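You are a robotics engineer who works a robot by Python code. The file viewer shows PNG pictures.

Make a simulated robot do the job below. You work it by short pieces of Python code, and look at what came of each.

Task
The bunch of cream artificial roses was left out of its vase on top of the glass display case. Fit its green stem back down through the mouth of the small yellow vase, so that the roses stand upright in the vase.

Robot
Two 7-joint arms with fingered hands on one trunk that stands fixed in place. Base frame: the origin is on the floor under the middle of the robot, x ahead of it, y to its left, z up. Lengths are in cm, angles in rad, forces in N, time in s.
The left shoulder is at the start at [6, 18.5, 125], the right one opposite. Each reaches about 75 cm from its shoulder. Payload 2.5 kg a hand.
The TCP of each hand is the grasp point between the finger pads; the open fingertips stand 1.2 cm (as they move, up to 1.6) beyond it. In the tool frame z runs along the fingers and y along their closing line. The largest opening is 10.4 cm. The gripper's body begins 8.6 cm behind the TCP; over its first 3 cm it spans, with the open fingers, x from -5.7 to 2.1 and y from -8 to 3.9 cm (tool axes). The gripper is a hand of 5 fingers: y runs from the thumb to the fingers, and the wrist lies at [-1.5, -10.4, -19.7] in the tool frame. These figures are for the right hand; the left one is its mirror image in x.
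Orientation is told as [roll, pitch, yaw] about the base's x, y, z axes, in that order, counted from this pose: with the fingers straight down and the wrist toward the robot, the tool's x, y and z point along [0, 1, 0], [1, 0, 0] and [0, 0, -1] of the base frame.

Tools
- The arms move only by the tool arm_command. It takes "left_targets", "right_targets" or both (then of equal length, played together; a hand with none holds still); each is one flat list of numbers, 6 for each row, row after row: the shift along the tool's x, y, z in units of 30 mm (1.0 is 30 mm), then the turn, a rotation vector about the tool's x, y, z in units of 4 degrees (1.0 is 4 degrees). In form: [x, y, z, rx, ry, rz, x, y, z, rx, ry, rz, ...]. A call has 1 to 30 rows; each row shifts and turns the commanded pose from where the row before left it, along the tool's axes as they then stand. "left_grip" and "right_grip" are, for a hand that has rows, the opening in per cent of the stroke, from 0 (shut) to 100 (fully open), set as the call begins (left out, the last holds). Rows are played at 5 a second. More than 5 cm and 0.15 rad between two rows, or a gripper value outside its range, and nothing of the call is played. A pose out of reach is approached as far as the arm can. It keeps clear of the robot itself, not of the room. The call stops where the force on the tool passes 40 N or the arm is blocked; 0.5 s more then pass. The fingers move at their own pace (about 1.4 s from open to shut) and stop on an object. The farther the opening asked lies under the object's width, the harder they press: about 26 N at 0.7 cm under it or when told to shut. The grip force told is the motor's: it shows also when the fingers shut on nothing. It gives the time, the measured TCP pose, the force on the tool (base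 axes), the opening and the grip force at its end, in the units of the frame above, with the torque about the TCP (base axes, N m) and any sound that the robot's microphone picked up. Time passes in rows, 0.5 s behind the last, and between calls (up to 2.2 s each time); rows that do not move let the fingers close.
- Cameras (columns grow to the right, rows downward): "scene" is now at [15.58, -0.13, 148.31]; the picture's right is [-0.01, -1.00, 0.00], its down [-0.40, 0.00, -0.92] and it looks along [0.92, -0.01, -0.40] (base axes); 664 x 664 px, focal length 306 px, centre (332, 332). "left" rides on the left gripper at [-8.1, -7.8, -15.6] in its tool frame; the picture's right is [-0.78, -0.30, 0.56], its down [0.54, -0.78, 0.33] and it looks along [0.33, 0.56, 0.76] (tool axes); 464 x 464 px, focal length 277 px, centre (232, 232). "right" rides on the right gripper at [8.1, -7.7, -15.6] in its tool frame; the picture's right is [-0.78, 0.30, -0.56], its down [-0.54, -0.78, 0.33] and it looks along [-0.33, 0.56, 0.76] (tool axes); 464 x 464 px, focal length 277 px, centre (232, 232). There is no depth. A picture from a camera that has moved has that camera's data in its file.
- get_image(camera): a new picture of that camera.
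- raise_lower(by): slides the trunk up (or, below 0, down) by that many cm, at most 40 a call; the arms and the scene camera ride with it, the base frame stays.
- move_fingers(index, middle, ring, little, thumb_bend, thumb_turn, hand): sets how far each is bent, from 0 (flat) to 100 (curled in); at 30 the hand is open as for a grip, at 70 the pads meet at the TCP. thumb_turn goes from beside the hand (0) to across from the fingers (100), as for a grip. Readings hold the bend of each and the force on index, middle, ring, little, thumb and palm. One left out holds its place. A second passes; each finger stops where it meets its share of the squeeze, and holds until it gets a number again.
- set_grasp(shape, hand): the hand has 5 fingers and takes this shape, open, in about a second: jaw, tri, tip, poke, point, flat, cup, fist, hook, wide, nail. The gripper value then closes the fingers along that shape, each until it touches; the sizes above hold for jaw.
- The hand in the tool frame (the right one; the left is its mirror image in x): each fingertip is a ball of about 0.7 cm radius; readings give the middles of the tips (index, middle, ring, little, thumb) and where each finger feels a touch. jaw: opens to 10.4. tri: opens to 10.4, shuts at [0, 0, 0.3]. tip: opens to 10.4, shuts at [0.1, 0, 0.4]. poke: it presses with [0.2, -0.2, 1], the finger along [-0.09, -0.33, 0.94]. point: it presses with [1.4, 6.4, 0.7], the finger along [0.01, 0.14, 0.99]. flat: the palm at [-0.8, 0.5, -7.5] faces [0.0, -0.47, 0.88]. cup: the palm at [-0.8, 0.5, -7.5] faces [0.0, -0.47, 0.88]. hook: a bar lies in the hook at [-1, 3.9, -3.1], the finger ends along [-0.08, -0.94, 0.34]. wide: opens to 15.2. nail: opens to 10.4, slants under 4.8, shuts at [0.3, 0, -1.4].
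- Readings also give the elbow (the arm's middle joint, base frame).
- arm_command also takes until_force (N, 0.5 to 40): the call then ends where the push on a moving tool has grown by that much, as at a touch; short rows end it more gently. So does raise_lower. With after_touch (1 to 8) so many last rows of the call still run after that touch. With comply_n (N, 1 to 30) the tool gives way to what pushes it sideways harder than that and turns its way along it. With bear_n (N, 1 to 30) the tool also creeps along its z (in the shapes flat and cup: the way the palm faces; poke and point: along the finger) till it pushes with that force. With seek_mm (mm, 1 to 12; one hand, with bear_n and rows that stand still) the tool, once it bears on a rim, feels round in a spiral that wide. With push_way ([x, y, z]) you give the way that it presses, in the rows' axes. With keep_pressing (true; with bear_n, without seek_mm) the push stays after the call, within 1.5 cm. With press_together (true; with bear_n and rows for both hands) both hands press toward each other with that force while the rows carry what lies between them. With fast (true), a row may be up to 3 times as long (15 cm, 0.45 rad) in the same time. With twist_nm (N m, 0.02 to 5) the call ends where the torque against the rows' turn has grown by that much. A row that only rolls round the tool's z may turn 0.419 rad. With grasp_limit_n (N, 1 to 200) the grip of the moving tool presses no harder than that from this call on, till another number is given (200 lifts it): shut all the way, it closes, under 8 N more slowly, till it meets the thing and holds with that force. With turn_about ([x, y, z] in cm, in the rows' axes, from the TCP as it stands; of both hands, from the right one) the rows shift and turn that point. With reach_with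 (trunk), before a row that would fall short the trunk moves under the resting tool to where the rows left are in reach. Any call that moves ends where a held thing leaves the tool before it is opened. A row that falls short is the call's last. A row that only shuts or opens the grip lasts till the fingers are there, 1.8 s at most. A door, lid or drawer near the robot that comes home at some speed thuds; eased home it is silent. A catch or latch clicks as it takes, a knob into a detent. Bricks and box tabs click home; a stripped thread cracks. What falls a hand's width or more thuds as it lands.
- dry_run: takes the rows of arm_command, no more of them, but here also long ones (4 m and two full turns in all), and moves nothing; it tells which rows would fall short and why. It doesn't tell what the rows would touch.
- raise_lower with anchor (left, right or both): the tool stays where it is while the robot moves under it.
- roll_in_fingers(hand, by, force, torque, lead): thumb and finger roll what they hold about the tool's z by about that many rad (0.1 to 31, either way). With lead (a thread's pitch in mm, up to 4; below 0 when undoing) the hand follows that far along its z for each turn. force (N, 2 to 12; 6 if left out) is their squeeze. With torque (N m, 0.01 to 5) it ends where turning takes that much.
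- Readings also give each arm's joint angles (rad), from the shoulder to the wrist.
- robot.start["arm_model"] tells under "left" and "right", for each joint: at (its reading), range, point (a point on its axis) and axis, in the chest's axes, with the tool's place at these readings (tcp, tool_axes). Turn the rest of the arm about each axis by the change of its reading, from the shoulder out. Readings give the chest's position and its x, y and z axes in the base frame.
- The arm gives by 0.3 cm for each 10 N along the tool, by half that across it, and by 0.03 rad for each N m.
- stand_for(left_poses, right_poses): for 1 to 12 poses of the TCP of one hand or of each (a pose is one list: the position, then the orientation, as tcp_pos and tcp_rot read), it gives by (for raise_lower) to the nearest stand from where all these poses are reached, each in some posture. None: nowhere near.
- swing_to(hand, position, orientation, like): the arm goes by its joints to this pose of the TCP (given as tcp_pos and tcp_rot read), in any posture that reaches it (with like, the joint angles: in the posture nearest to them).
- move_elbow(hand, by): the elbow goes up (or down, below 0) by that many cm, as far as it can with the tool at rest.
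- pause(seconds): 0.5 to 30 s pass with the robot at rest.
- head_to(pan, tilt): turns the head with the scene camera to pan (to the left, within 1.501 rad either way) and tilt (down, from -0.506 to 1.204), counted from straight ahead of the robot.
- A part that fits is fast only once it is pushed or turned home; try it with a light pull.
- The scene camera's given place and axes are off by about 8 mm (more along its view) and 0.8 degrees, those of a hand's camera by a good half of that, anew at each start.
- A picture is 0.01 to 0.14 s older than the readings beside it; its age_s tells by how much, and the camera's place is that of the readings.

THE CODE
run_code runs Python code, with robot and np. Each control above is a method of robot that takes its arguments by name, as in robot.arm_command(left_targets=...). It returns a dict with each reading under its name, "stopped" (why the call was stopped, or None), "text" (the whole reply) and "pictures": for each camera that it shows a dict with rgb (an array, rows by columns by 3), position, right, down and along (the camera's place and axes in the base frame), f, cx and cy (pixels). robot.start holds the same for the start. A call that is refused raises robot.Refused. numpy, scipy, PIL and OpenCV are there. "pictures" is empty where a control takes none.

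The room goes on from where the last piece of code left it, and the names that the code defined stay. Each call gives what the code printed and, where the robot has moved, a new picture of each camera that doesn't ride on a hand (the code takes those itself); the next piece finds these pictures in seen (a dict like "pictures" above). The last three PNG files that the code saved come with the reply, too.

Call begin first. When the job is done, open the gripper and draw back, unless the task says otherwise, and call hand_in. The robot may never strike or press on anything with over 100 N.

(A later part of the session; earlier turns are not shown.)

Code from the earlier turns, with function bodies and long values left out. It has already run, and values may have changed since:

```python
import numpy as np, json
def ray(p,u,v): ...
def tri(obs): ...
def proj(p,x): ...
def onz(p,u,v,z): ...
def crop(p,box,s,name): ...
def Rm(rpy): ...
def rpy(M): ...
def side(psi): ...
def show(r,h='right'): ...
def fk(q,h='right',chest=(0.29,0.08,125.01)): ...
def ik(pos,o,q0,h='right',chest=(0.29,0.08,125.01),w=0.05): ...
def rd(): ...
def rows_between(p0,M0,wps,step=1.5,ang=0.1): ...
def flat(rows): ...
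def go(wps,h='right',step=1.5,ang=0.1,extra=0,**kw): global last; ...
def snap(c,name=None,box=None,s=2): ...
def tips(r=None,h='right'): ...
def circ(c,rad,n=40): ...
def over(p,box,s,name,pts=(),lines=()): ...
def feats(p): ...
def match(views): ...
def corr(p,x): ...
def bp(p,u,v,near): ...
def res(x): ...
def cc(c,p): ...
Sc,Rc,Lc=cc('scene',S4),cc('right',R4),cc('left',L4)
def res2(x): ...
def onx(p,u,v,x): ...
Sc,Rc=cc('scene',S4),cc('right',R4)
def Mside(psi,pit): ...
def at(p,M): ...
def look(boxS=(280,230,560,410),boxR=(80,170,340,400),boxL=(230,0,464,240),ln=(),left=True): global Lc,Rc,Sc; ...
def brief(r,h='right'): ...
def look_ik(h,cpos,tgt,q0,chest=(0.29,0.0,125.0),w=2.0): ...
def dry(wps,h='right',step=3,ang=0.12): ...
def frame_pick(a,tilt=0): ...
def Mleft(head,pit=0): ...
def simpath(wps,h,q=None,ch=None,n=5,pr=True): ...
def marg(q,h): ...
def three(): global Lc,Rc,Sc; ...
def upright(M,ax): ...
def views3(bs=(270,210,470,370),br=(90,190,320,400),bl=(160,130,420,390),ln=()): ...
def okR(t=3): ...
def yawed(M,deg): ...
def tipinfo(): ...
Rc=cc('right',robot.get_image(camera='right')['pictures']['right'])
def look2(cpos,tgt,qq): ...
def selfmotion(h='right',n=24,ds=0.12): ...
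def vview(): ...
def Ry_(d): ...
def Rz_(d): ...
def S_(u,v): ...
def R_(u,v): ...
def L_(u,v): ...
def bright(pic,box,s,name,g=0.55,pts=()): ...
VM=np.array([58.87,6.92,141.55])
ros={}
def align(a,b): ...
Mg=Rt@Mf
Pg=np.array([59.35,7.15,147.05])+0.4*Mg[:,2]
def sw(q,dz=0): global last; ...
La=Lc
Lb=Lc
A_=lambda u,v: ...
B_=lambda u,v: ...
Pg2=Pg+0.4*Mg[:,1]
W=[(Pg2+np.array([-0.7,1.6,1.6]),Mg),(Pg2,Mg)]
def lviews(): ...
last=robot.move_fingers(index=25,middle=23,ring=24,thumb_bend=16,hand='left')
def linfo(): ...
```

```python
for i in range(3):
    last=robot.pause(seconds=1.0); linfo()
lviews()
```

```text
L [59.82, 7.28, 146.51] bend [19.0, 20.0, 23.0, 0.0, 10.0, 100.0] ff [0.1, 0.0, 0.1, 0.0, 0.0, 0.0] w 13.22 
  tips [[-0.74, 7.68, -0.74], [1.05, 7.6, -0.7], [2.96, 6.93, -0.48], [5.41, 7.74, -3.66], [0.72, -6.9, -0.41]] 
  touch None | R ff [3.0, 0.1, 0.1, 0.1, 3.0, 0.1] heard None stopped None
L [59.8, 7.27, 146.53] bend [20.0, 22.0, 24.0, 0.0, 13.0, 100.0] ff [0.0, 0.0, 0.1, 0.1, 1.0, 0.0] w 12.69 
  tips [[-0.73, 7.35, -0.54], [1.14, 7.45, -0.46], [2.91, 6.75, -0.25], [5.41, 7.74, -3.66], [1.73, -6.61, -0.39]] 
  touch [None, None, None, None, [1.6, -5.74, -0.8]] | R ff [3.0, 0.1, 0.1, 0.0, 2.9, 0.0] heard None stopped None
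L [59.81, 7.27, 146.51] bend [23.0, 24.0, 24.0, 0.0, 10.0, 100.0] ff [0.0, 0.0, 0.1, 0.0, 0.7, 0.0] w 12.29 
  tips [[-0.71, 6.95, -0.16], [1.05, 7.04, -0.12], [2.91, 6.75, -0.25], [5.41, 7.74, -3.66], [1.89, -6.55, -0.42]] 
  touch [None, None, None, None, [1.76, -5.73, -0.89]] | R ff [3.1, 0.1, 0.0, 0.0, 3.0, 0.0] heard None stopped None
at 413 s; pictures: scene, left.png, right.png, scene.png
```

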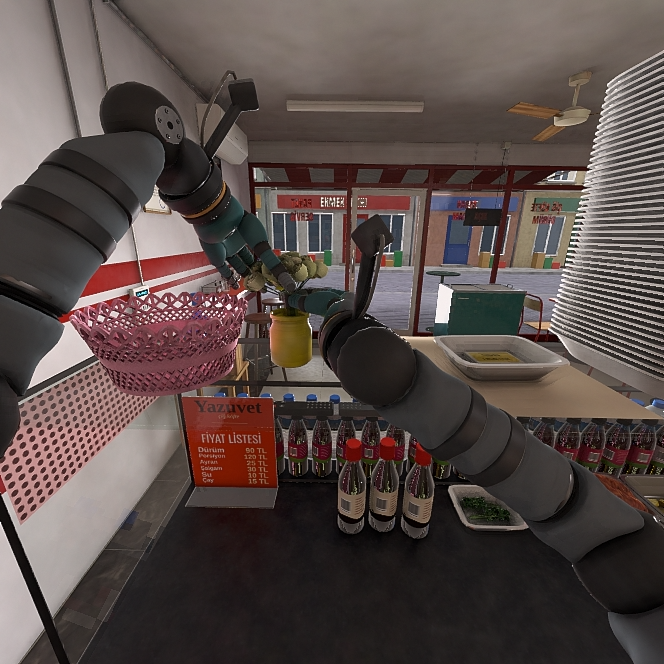

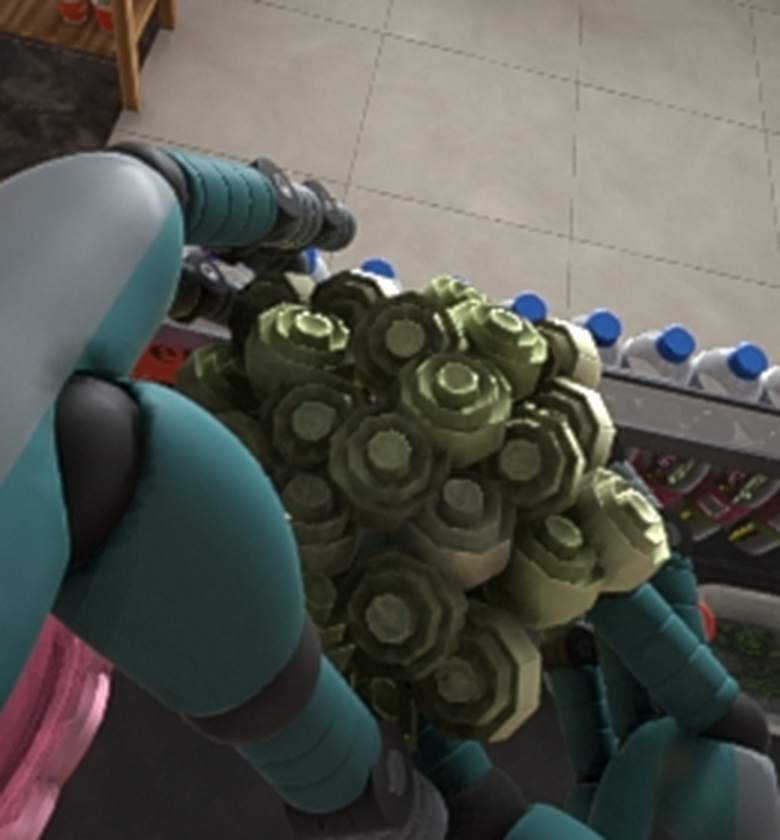

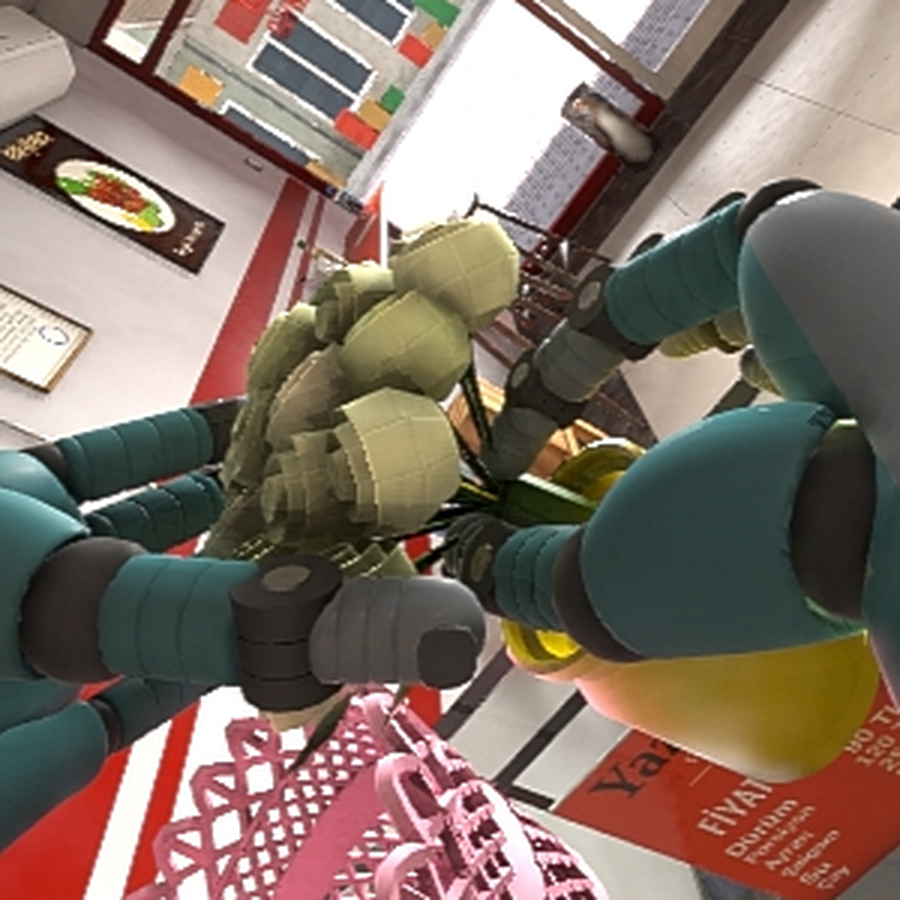

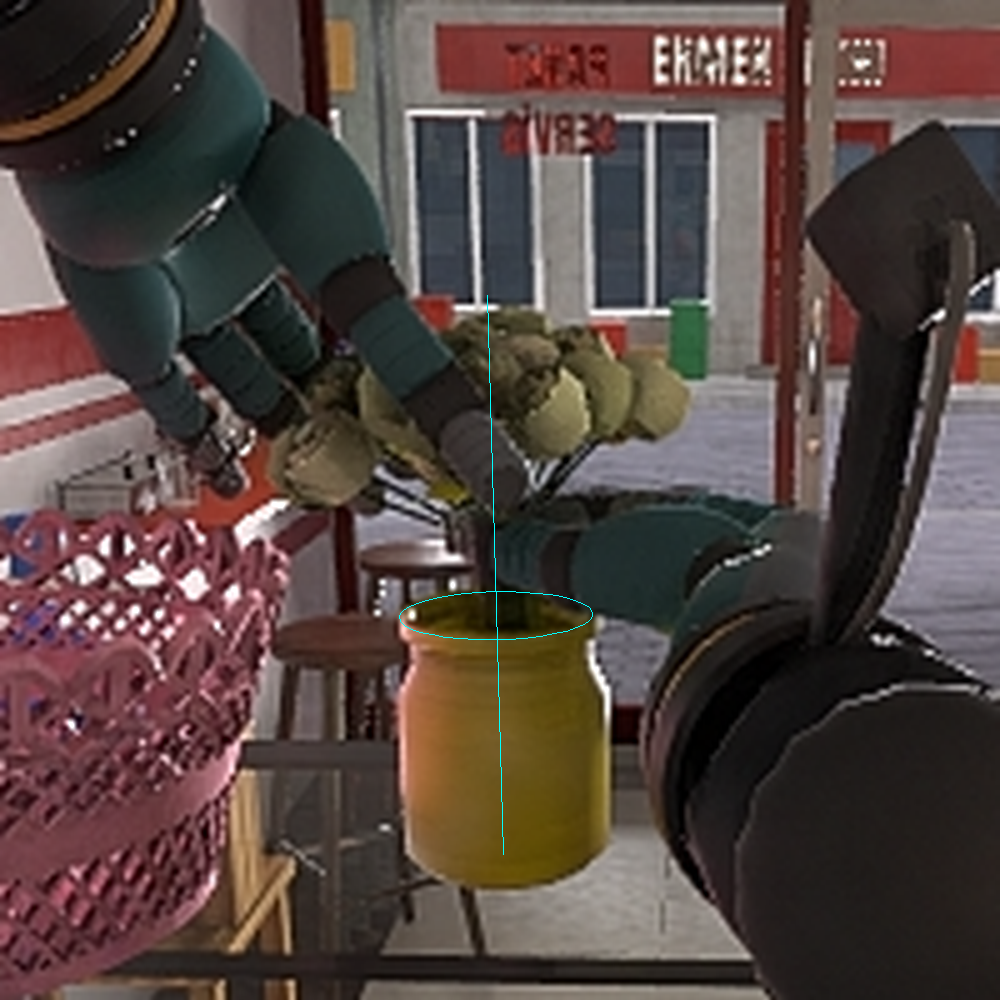

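```python
last=robot.move_fingers(index=40,middle=36,ring=34,thumb_bend=20,hand='left'); linfo()
for i in range(4):
    last=robot.pause(seconds=1.0); linfo()
lviews()
```

```text
L [59.78, 7.29, 146.55] bend [32.0, 30.0, 31.0, 0.0, 16.0, 100.0] ff [0.0, 0.3, 0.0, 0.0, 1.9, 0.0] w 10.99 
  tips [[-0.68, 5.95, 0.17], [1.11, 6.02, 0.15], [2.8, 5.79, -0.05], [5.41, 7.74, -3.66], [1.77, -6.35, -0.3]] 
  touch [None, None, None, None, [1.56, -5.46, -0.94]] | R ff [3.2, 0.1, 0.0, 0.0, 2.7, 0.0] heard None stopped None
L [59.81, 7.3, 146.54] bend [33.0, 32.0, 34.0, 0.0, 19.0, 100.0] ff [1.1, 0.5, 0.1, 0.1, 1.9, 0.1] w 10.76 
  tips [[-0.58, 5.58, 0.34], [1.06, 5.66, 0.42], [2.85, 5.44, -0.03], [5.41, 7.74, -3.66], [1.89, -6.41, -0.31]] 
  touch [[-0.3, 4.74, -1.42], [1.0, 5.48, -0.74], None, None, [1.64, -5.6, -0.84]] | R ff [2.9, 0.0, 0.0, 0.1, 3.2, 0.0] heard None stopped None
L [59.81, 7.29, 146.53] bend [34.0, 33.0, 34.0, 0.0, 21.0, 100.0] ff [1.1, 0.5, 0.0, 0.1, 1.5, 0.1] w 10.72 
  tips [[-0.58, 5.58, 0.34], [1.11, 5.51, 0.53], [2.85, 5.44, -0.03], [5.41, 7.74, -3.66], [1.89, -6.41, -0.31]] 
  touch [[-0.27, 4.77, -1.46], [1.06, 5.36, -0.71], None, None, [1.66, -5.43, -0.76]] | R ff [2.5, 0.0, 0.1, 0.1, 3.2, 0.0] heard None stopped None
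L [59.81, 7.29, 146.53] bend [34.0, 34.0, 34.0, 0.0, 22.0, 100.0] ff [0.8, 0.3, 0.0, 0.0, 1.1, 0.1] w 10.64 
  tips [[-0.61, 5.46, 0.38], [1.16, 5.37, 0.48], [2.85, 5.44, -0.03], [5.41, 7.74, -3.66], [1.94, -6.31, -0.35]] 
  touch [[-0.33, 4.77, -1.53], [1.02, 5.31, -0.88], None, None, [1.73, -5.51, -0.81]] | R ff [2.3, 0.0, 0.1, 0.0, 3.1, 0.0] heard None stopped None
L [59.82, 7.29, 146.53] bend [34.0, 35.0, 34.0, 0.0, 23.0, 100.0] ff [0.7, 0.4, 0.0, 0.0, 0.9, 0.1] w 10.57 
  tips [[-0.61, 5.46, 0.38], [1.12, 5.3, 0.41], [2.85, 5.44, -0.03], [5.41, 7.74, -3.66], [1.94, -6.31, -0.35]] 
  touch [[-0.29, 4.73, -1.66], [1.02, 5.29, -0.84], None, None, [1.72, -5.38, -0.69]] | R ff [2.1, 0.0, 0.0, 0.0, 3.2, 0.1] heard None stopped None
at 418 s; pictures: scene, left.png, right.png, scene.png
```

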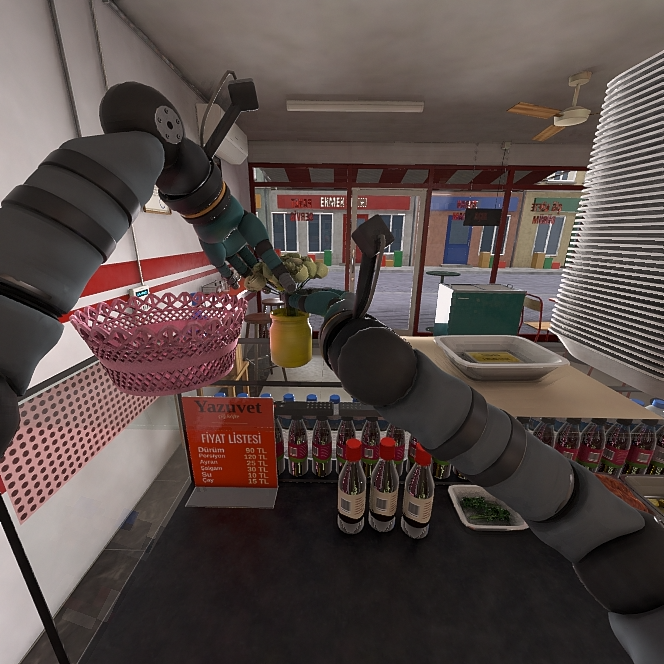

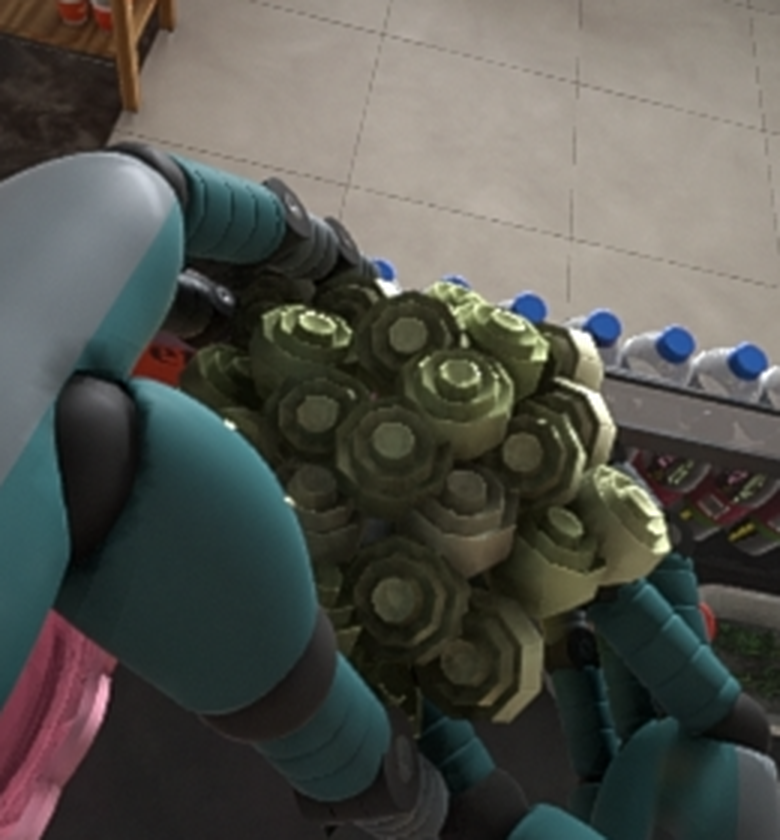

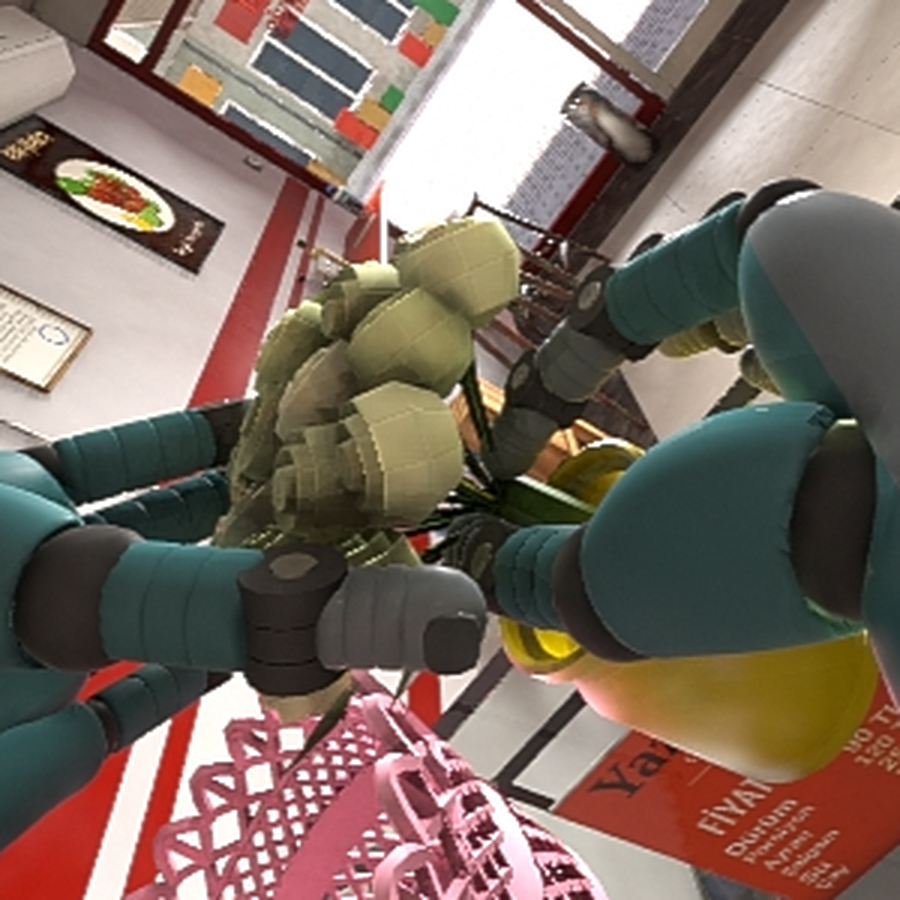

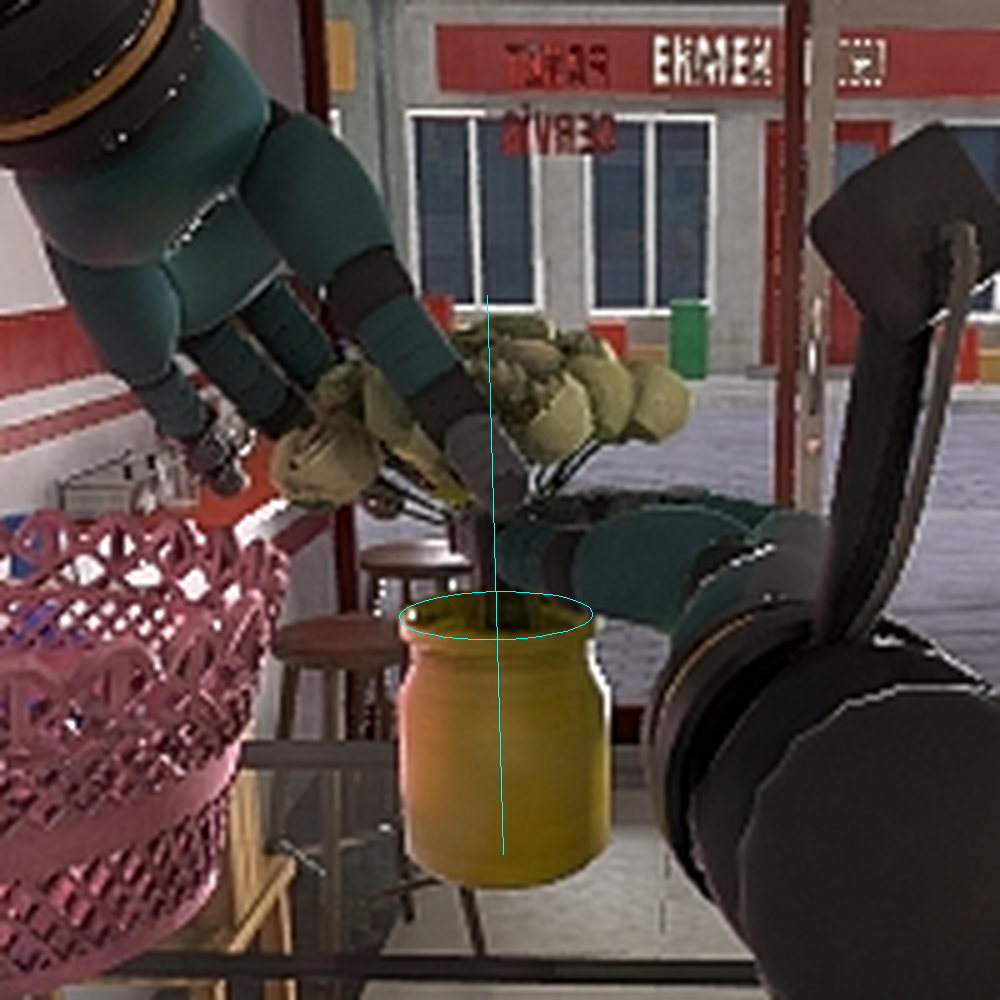

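```python
last=robot.arm_command(left_targets=[0]*6,grasp_limit_n=5)
last=robot.move_fingers(index=40,middle=44,ring=44,thumb_bend=32,hand='left'); linfo()
for i in range(4):
    last=robot.pause(seconds=1.0); linfo()
lviews()
```

```text
L [59.8, 7.3, 146.54] bend [35.0, 37.0, 39.0, 0.0, 24.0, 100.0] ff [1.3, 1.0, 0.1, 0.0, 3.1, 0.0] w 10.23 
  tips [[-0.61, 5.25, 0.34], [1.17, 4.91, 0.47], [2.79, 4.68, 0.19], [5.37, 7.96, -4.03], [1.71, -6.12, -0.27]] 
  touch [[-0.26, 4.59, -1.57], [1.03, 5.12, -0.86], None, None, [1.61, -5.32, -0.64]] | R ff [2.3, 0.0, 0.0, 0.1, 3.0, 0.1] heard None stopped None
L [59.8, 7.3, 146.54] bend [35.0, 38.0, 39.0, 0.0, 25.0, 100.0] ff [1.1, 0.7, 0.0, 0.0, 2.4, 0.1] w 10.15 
  tips [[-0.61, 5.25, 0.34], [1.17, 4.77, 0.41], [2.77, 4.69, 0.2], [5.54, 7.89, -4.07], [1.71, -6.12, -0.27]] 
  touch [[-0.28, 4.54, -1.63], [1.02, 4.99, -1.0], None, None, [1.64, -5.3, -0.65]] | R ff [2.4, 0.1, 0.0, 0.0, 2.9, 0.1] heard None stopped None
L [59.8, 7.29, 146.53] bend [35.0, 39.0, 39.0, 0.0, 26.0, 100.0] ff [1.0, 0.6, 0.1, 0.1, 2.2, 0.0] w 10.09 
  tips [[-0.61, 5.25, 0.34], [1.25, 4.66, 0.43], [2.77, 4.69, 0.2], [5.42, 7.7, -3.84], [1.71, -6.12, -0.27]] 
  touch [[-0.31, 4.46, -1.67], [0.9, 5.0, -1.0], None, None, [1.58, -5.26, -0.53]] | R ff [2.2, 0.0, 0.0, 0.1, 2.9, 0.1] heard None stopped None
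L [59.8, 7.29, 146.53] bend [35.0, 40.0, 39.0, 0.0, 26.0, 100.0] ff [0.8, 0.6, 0.0, 0.0, 2.0, 0.1] w 10.04 
  tips [[-0.61, 5.25, 0.34], [1.16, 4.66, 0.42], [2.77, 4.69, 0.2], [5.42, 7.7, -3.84], [1.71, -6.06, -0.14]] 
  touch [[-0.27, 4.59, -1.65], [0.88, 5.02, -1.11], None, None, [1.68, -5.24, -0.55]] | R ff [2.2, 0.0, 0.0, 0.0, 2.8, 0.1] heard None stopped None
L [59.81, 7.29, 146.53] bend [35.0, 41.0, 39.0, 1.0, 27.0, 100.0] ff [0.6, 1.0, 0.0, 0.0, 1.9, 0.1] w 10.03 
  tips [[-0.63, 5.22, 0.36], [1.23, 4.56, 0.41], [2.77, 4.69, 0.2], [5.42, 7.5, -3.72], [1.71, -6.06, -0.14]] 
  touch [[-0.21, 4.51, -1.74], [0.9, 4.89, -1.03], None, None, [1.62, -5.17, -0.51]] | R ff [2.2, 0.0, 0.1, 0.0, 2.8, 0.0] heard None stopped None
at 423 s; pictures: scene, left.png, right.png, scene.png
```

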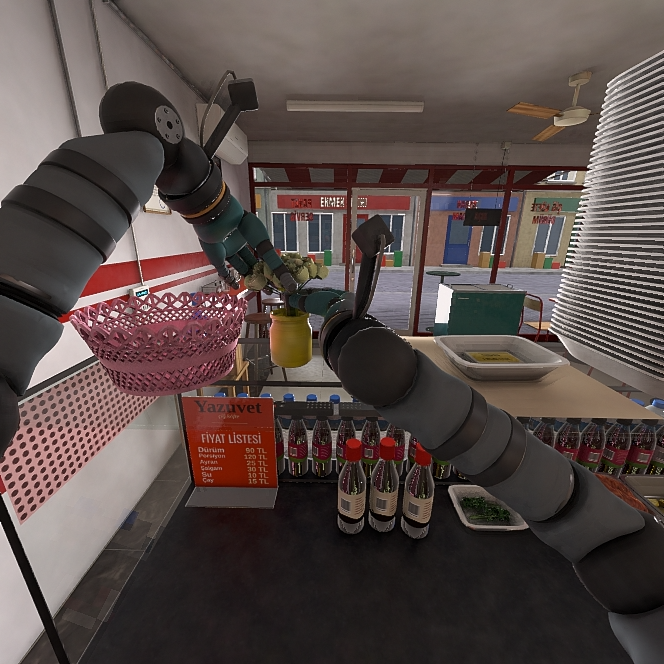

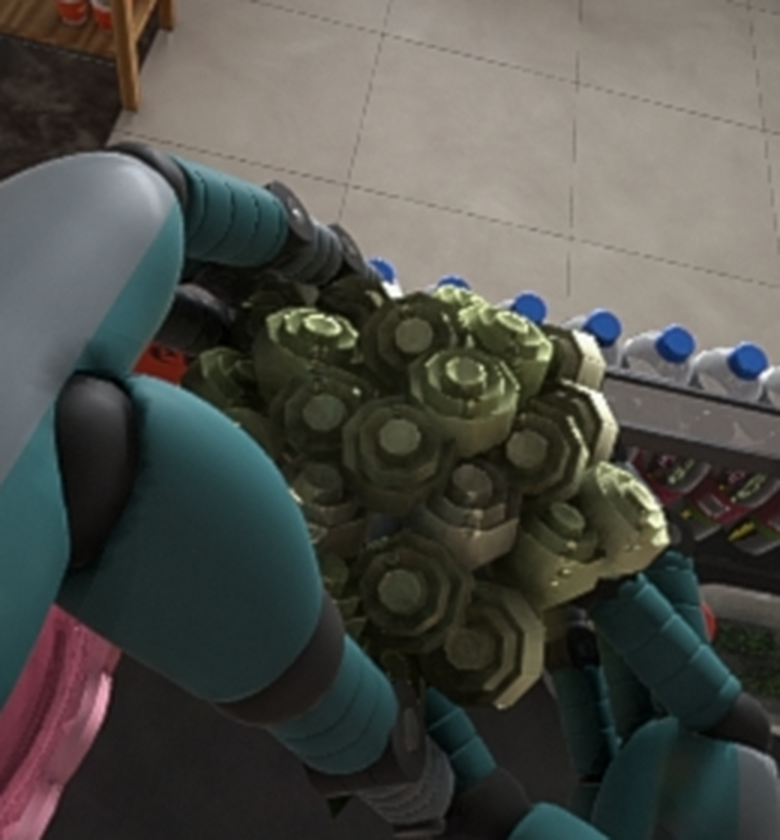

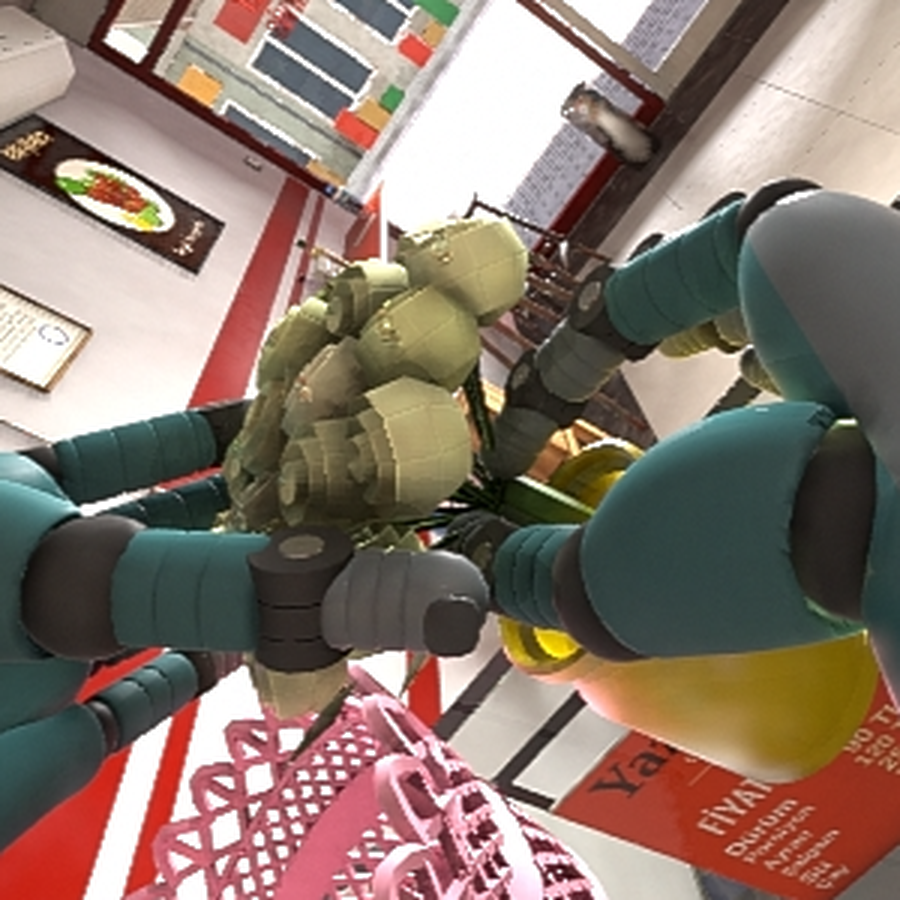

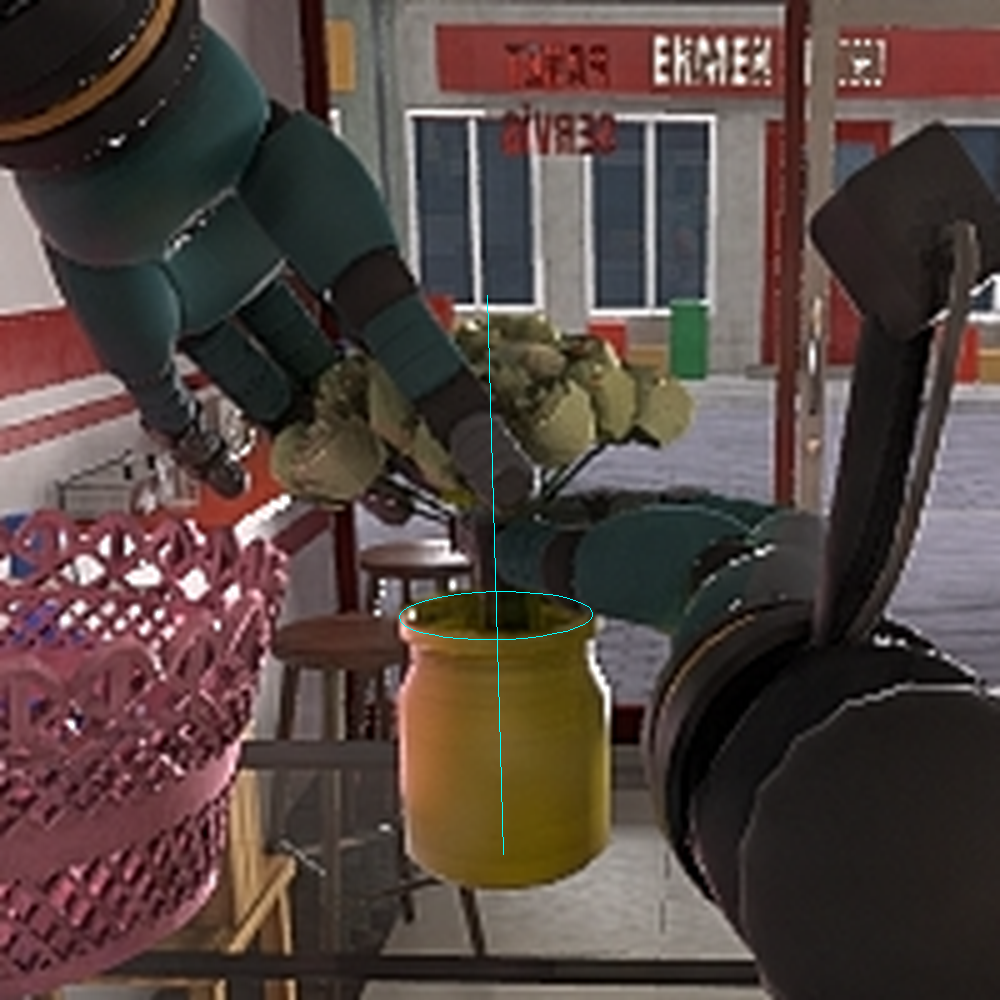

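```python
last=robot.move_fingers(index=62,thumb_bend=62,hand='right'); linfo(); print(last['right_bend'],last['right_fingertips'])
last=robot.pause(seconds=0.5); linfo(); print(last['right_bend'],last['right_fingertips'])
lviews()
```

```text
L [59.77, 7.36, 146.69] bend [36.0, 43.0, 39.0, 4.0, 26.0, 100.0] ff [0.5, 0.4, 0.1, 0.1, 3.6, 0.0] w 10.04 
  tips [[-0.63, 5.22, 0.36], [1.22, 4.3, 0.45], [2.77, 4.69, 0.2], [5.27, 7.39, -3.48], [1.61, -6.14, -0.19]] 
  touch [[-0.4, 4.57, -1.84], [0.75, 4.95, -1.37], None, None, [1.54, -5.4, -0.44]] | R ff [0.2, 0.1, 0.0, 0.0, 3.2, 0.0] heard None stopped None
[67.0, 25.0, 25.0, 26.0, 47.0, 96.0] [[0.7, 1.48, 0.07], [-1.12, 6.68, 0.32], [-2.86, 6.74, -0.23], [-4.37, 6.0, -2.09], [0.77, -1.89, 0.25]]
L [59.77, 7.35, 146.67] bend [36.0, 44.0, 39.0, 4.0, 26.0, 100.0] ff [0.4, 0.6, 0.0, 0.0, 3.3, 0.0] w 10.07 
  tips [[-0.63, 5.22, 0.36], [1.22, 4.06, 0.35], [2.86, 4.76, 0.24], [5.27, 7.39, -3.48], [1.59, -6.2, -0.11]] 
  touch [[-0.37, 4.44, -1.88], [0.82, 5.02, -1.38], None, None, [1.53, -5.38, -0.51]] | R ff [0.1, 0.0, 0.1, 0.0, 2.4, 0.0] heard None stopped None
[65.0, 25.0, 25.0, 26.0, 49.0, 97.0] [[0.5, 1.87, 0.13], [-1.12, 6.68, 0.32], [-2.86, 6.74, -0.23], [-4.37, 6.0, -2.09], [0.72, -1.88, 0.24]]
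at 425 s; pictures: scene, left.png, right.png, scene.png
```

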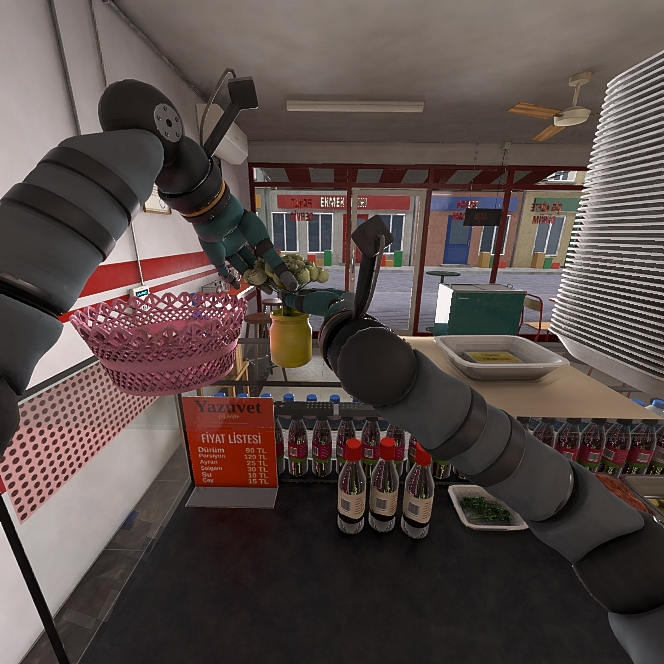

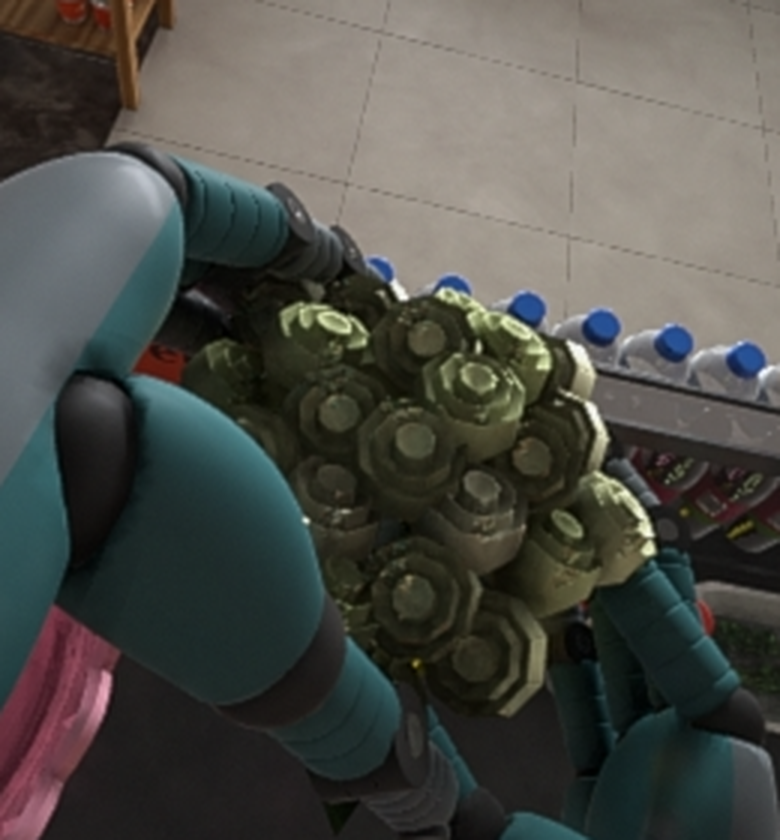

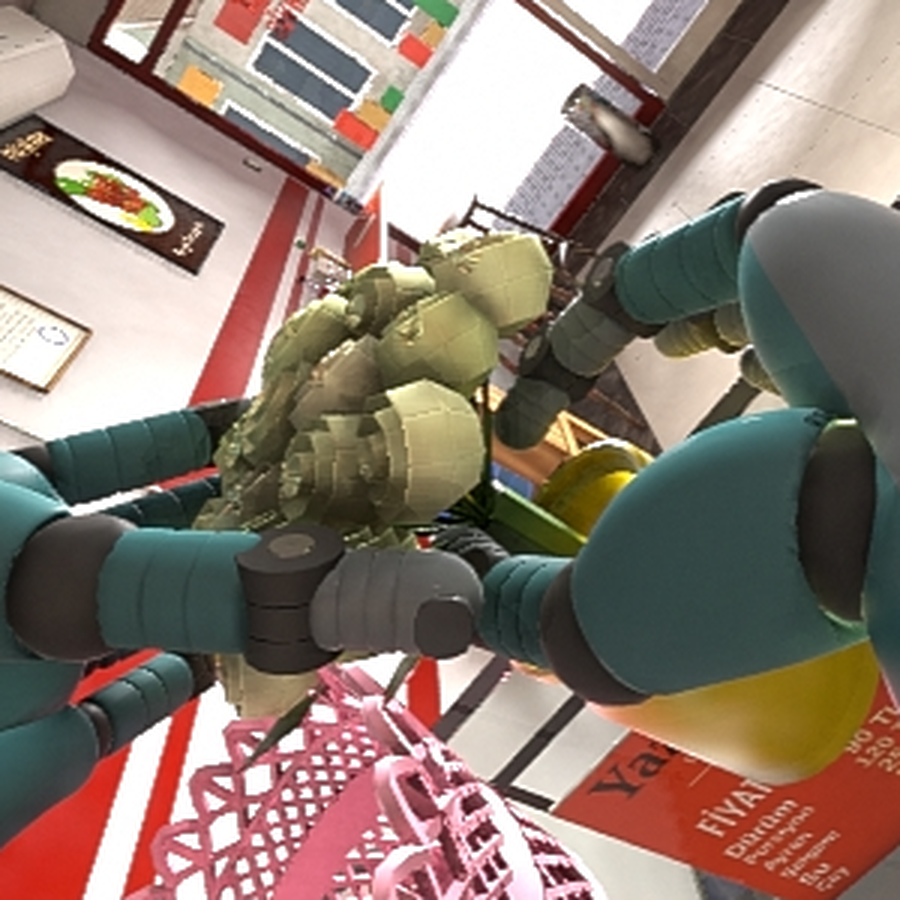

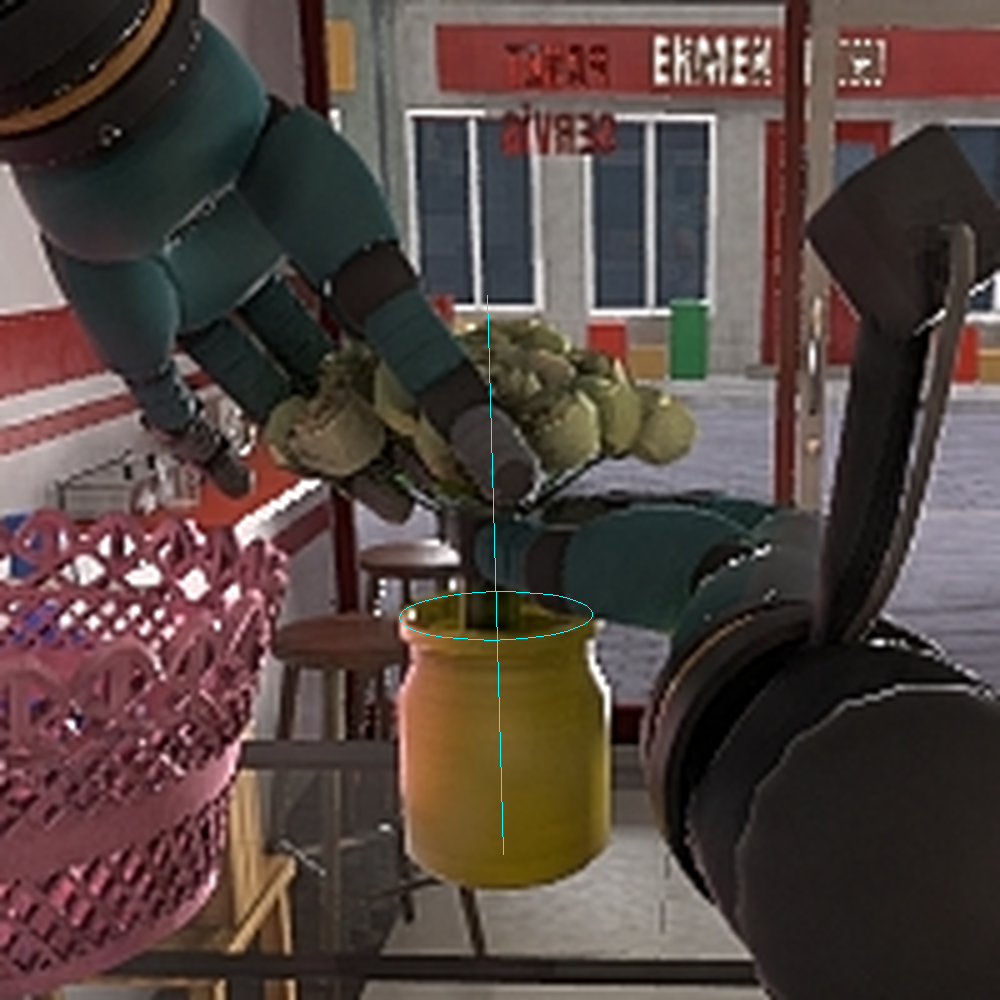

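```python
print(last.get('right_touch'))
p0=np.array(last['right_tcp_pos']); M0=Rm(last['right_tcp_rot'])
r=go([(p0+[0,0,-0.7],M0)],h='right',step=0.2,ang=0.05,until_force=4,extra=2)
linfo(); print(last['right_bend'],last['right_fingertips'])
lviews()
```

```text
[None, None, None, None, [1.32, -1.87, 0.07]]
pos [58.57, 6.37, 143.08] rot [1.585, 0.063, -0.655] F [0.0, -1.0, -0.4] T [0.0, 0.0, 0.02] w 2.63 gf 0.2 
  q [1.524, 0.25, -0.967, 1.686, 0.283, -1.246, 2.56] elbow [32.44, -23.53, 127.87] chest [0.63, 0.04, 127.93] stopped None
  ff [0.1, 0.1, 0.0, 0.0, 0.1, 0.0] ['left_touch: [[-0.28, 4.2, -1.77], [1.04, 4.57, -1.32], -, -, [1.63, -5.08, -0.74]]']
L [59.92, 7.25, 146.56] bend [37.0, 44.0, 39.0, 7.0, 30.0, 100.0] ff [0.4, 0.8, 0.1, 0.0, 1.5, 0.0] w 9.62 
  tips [[-0.55, 4.96, 0.54], [1.22, 4.06, 0.35], [2.86, 4.76, 0.24], [5.25, 7.16, -3.42], [1.68, -5.93, -0.13]] 
  touch [[-0.28, 4.2, -1.77], [1.04, 4.57, -1.32], None, None, [1.63, -5.08, -0.74]] | R ff [0.1, 0.1, 0.0, 0.0, 0.1, 0.0] heard None stopped None
[69.0, 25.0, 25.0, 26.0, 54.0, 96.0] [[0.56, 1.33, 0.1], [-1.12, 6.68, 0.32], [-2.86, 6.74, -0.23], [-4.37, 6.0, -2.09], [0.77, -2.78, 0.2]]
at 427 s; pictures: scene, left.png, right.png, scene.png
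```

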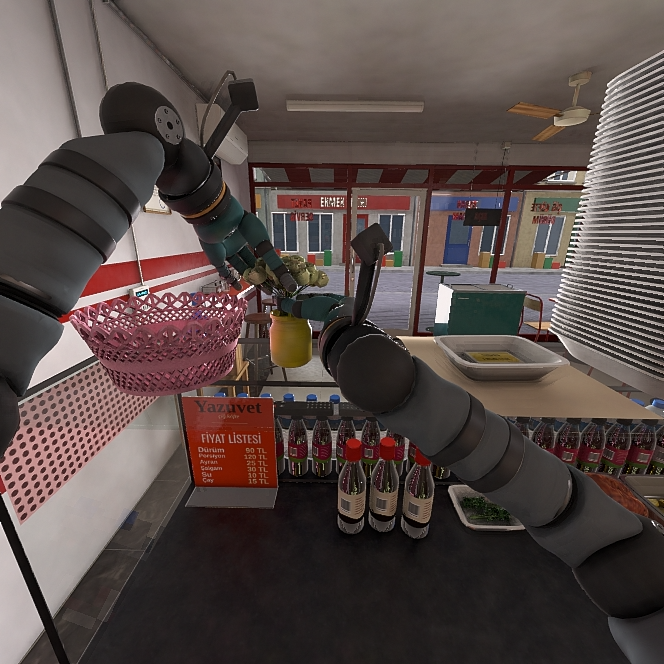

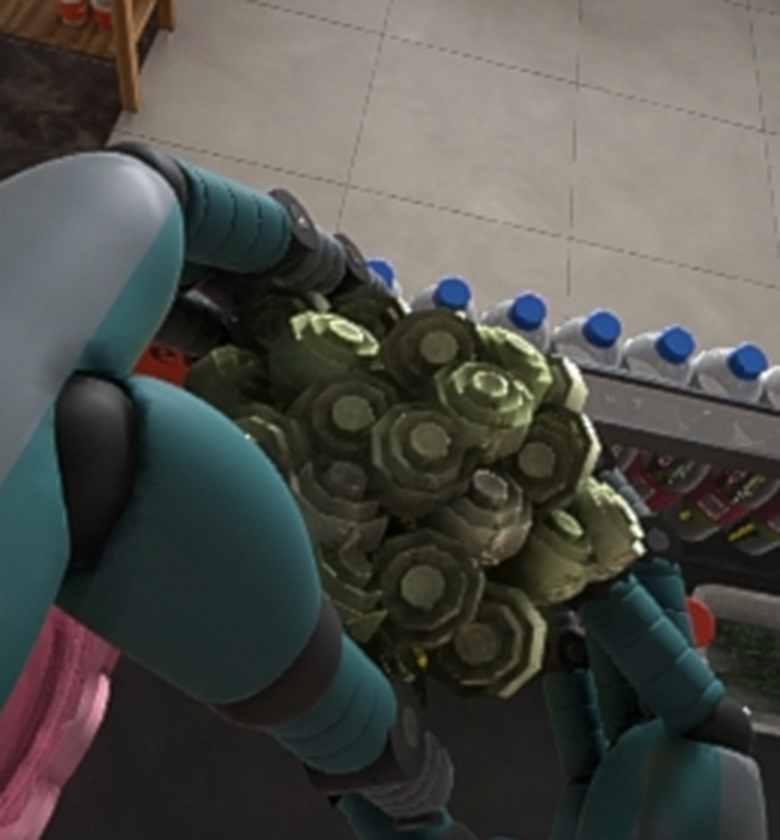

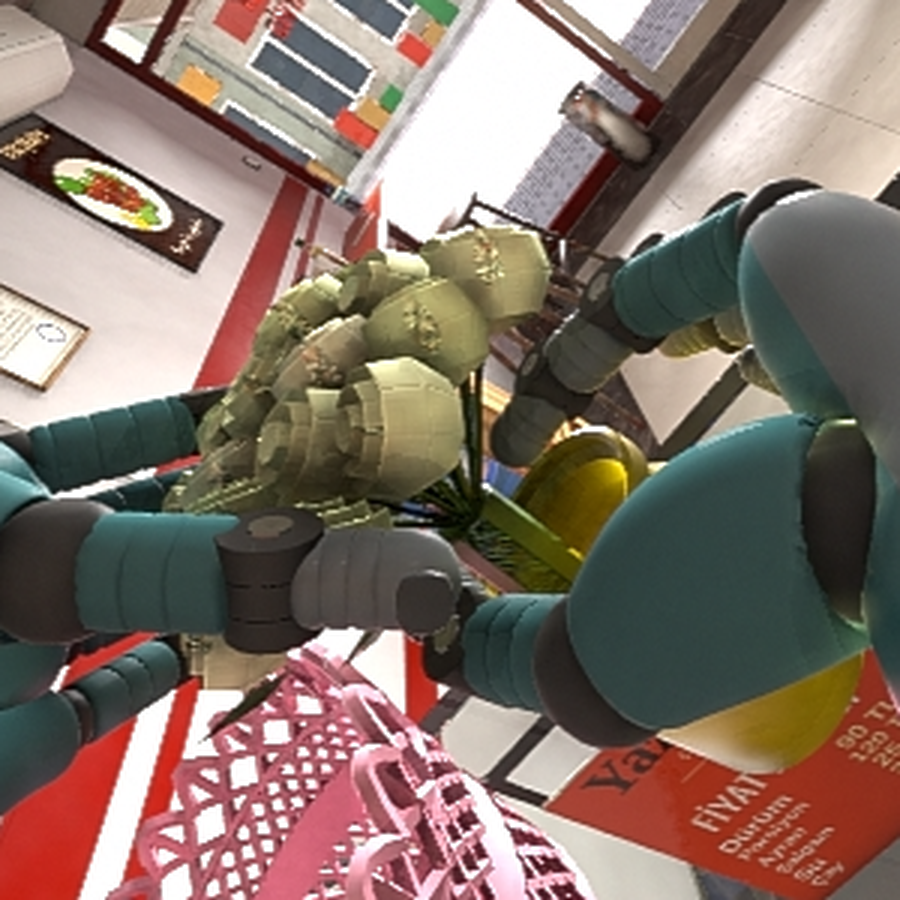

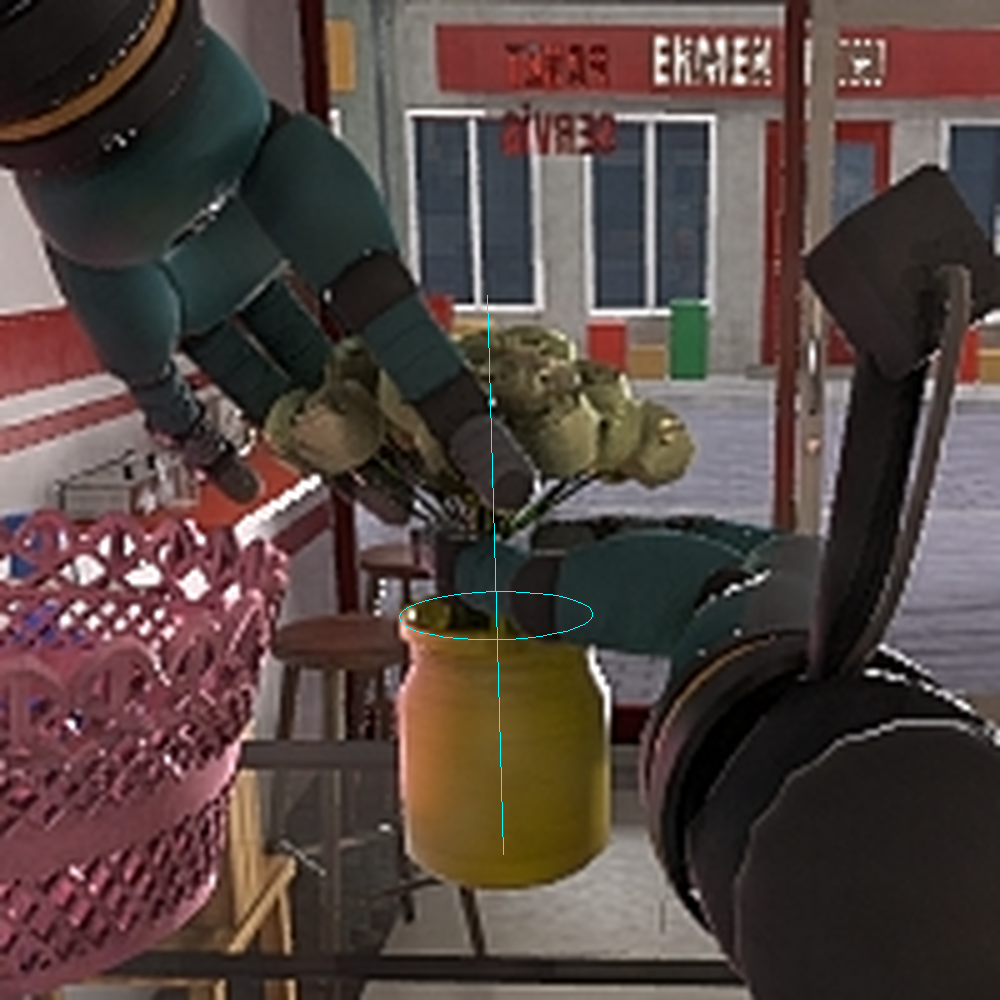

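```python
p0=np.array(last['right_tcp_pos']); M0=Rm(last['right_tcp_rot']); hd=np.array([0.61,0.792,0])
W=[(p0-3*hd,M0),(p0-10*hd+[0,0,0.3],M0)]
if dry(W,'right',1.0,0.05):
    r=go(W,h='right',step=1.0,ang=0.05,until_force=4)
    linfo(); lviews()
```

```text
11 every row is in reach
right fingertips at the last pose, as now bent (base frame): [[53.6, -2.3, 143.9], [58.0, -5.4, 141.9], [57.6, -5.7, 140.1], [55.8, -6.7, 138.6], [50.5, 0.3, 144.4]]
pos [52.53, -1.61, 143.37] rot [1.585, 0.065, -0.655] F [-0.5, -0.9, 0.2] T [0.02, 0.01, 0.01] w 3.03 gf 0.0 
  q [1.466, 0.545, -0.848, 2.075, 0.445, -1.377, 2.559] elbow [29.63, -31.1, 127.28] chest [0.68, -0.04, 128.19] stopped None
  ff [0.1, 0.1, 0.0, 0.1, 0.0, 0.0] ['left_touch: [[-0.4, 4.15, -1.72], [0.97, 4.62, -1.24], -, -, [1.61, -5.13, -0.77]]']
L [59.88, 7.29, 146.59] bend [37.0, 44.0, 39.0, 7.0, 30.0, 100.0] ff [0.5, 0.9, 0.0, 0.0, 1.3, 0.0] w 9.61 
  tips [[-0.55, 4.96, 0.54], [1.22, 4.06, 0.35], [2.86, 4.76, 0.24], [5.25, 7.16, -3.42], [1.68, -5.93, -0.13]] 
  touch [[-0.4, 4.15, -1.72], [0.97, 4.62, -1.24], None, None, [1.61, -5.13, -0.77]] | R ff [0.1, 0.1, 0.0, 0.1, 0.0, 0.0] heard None stopped None
at 432 s; pictures: scene, left.png, right.png, scene.png
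```

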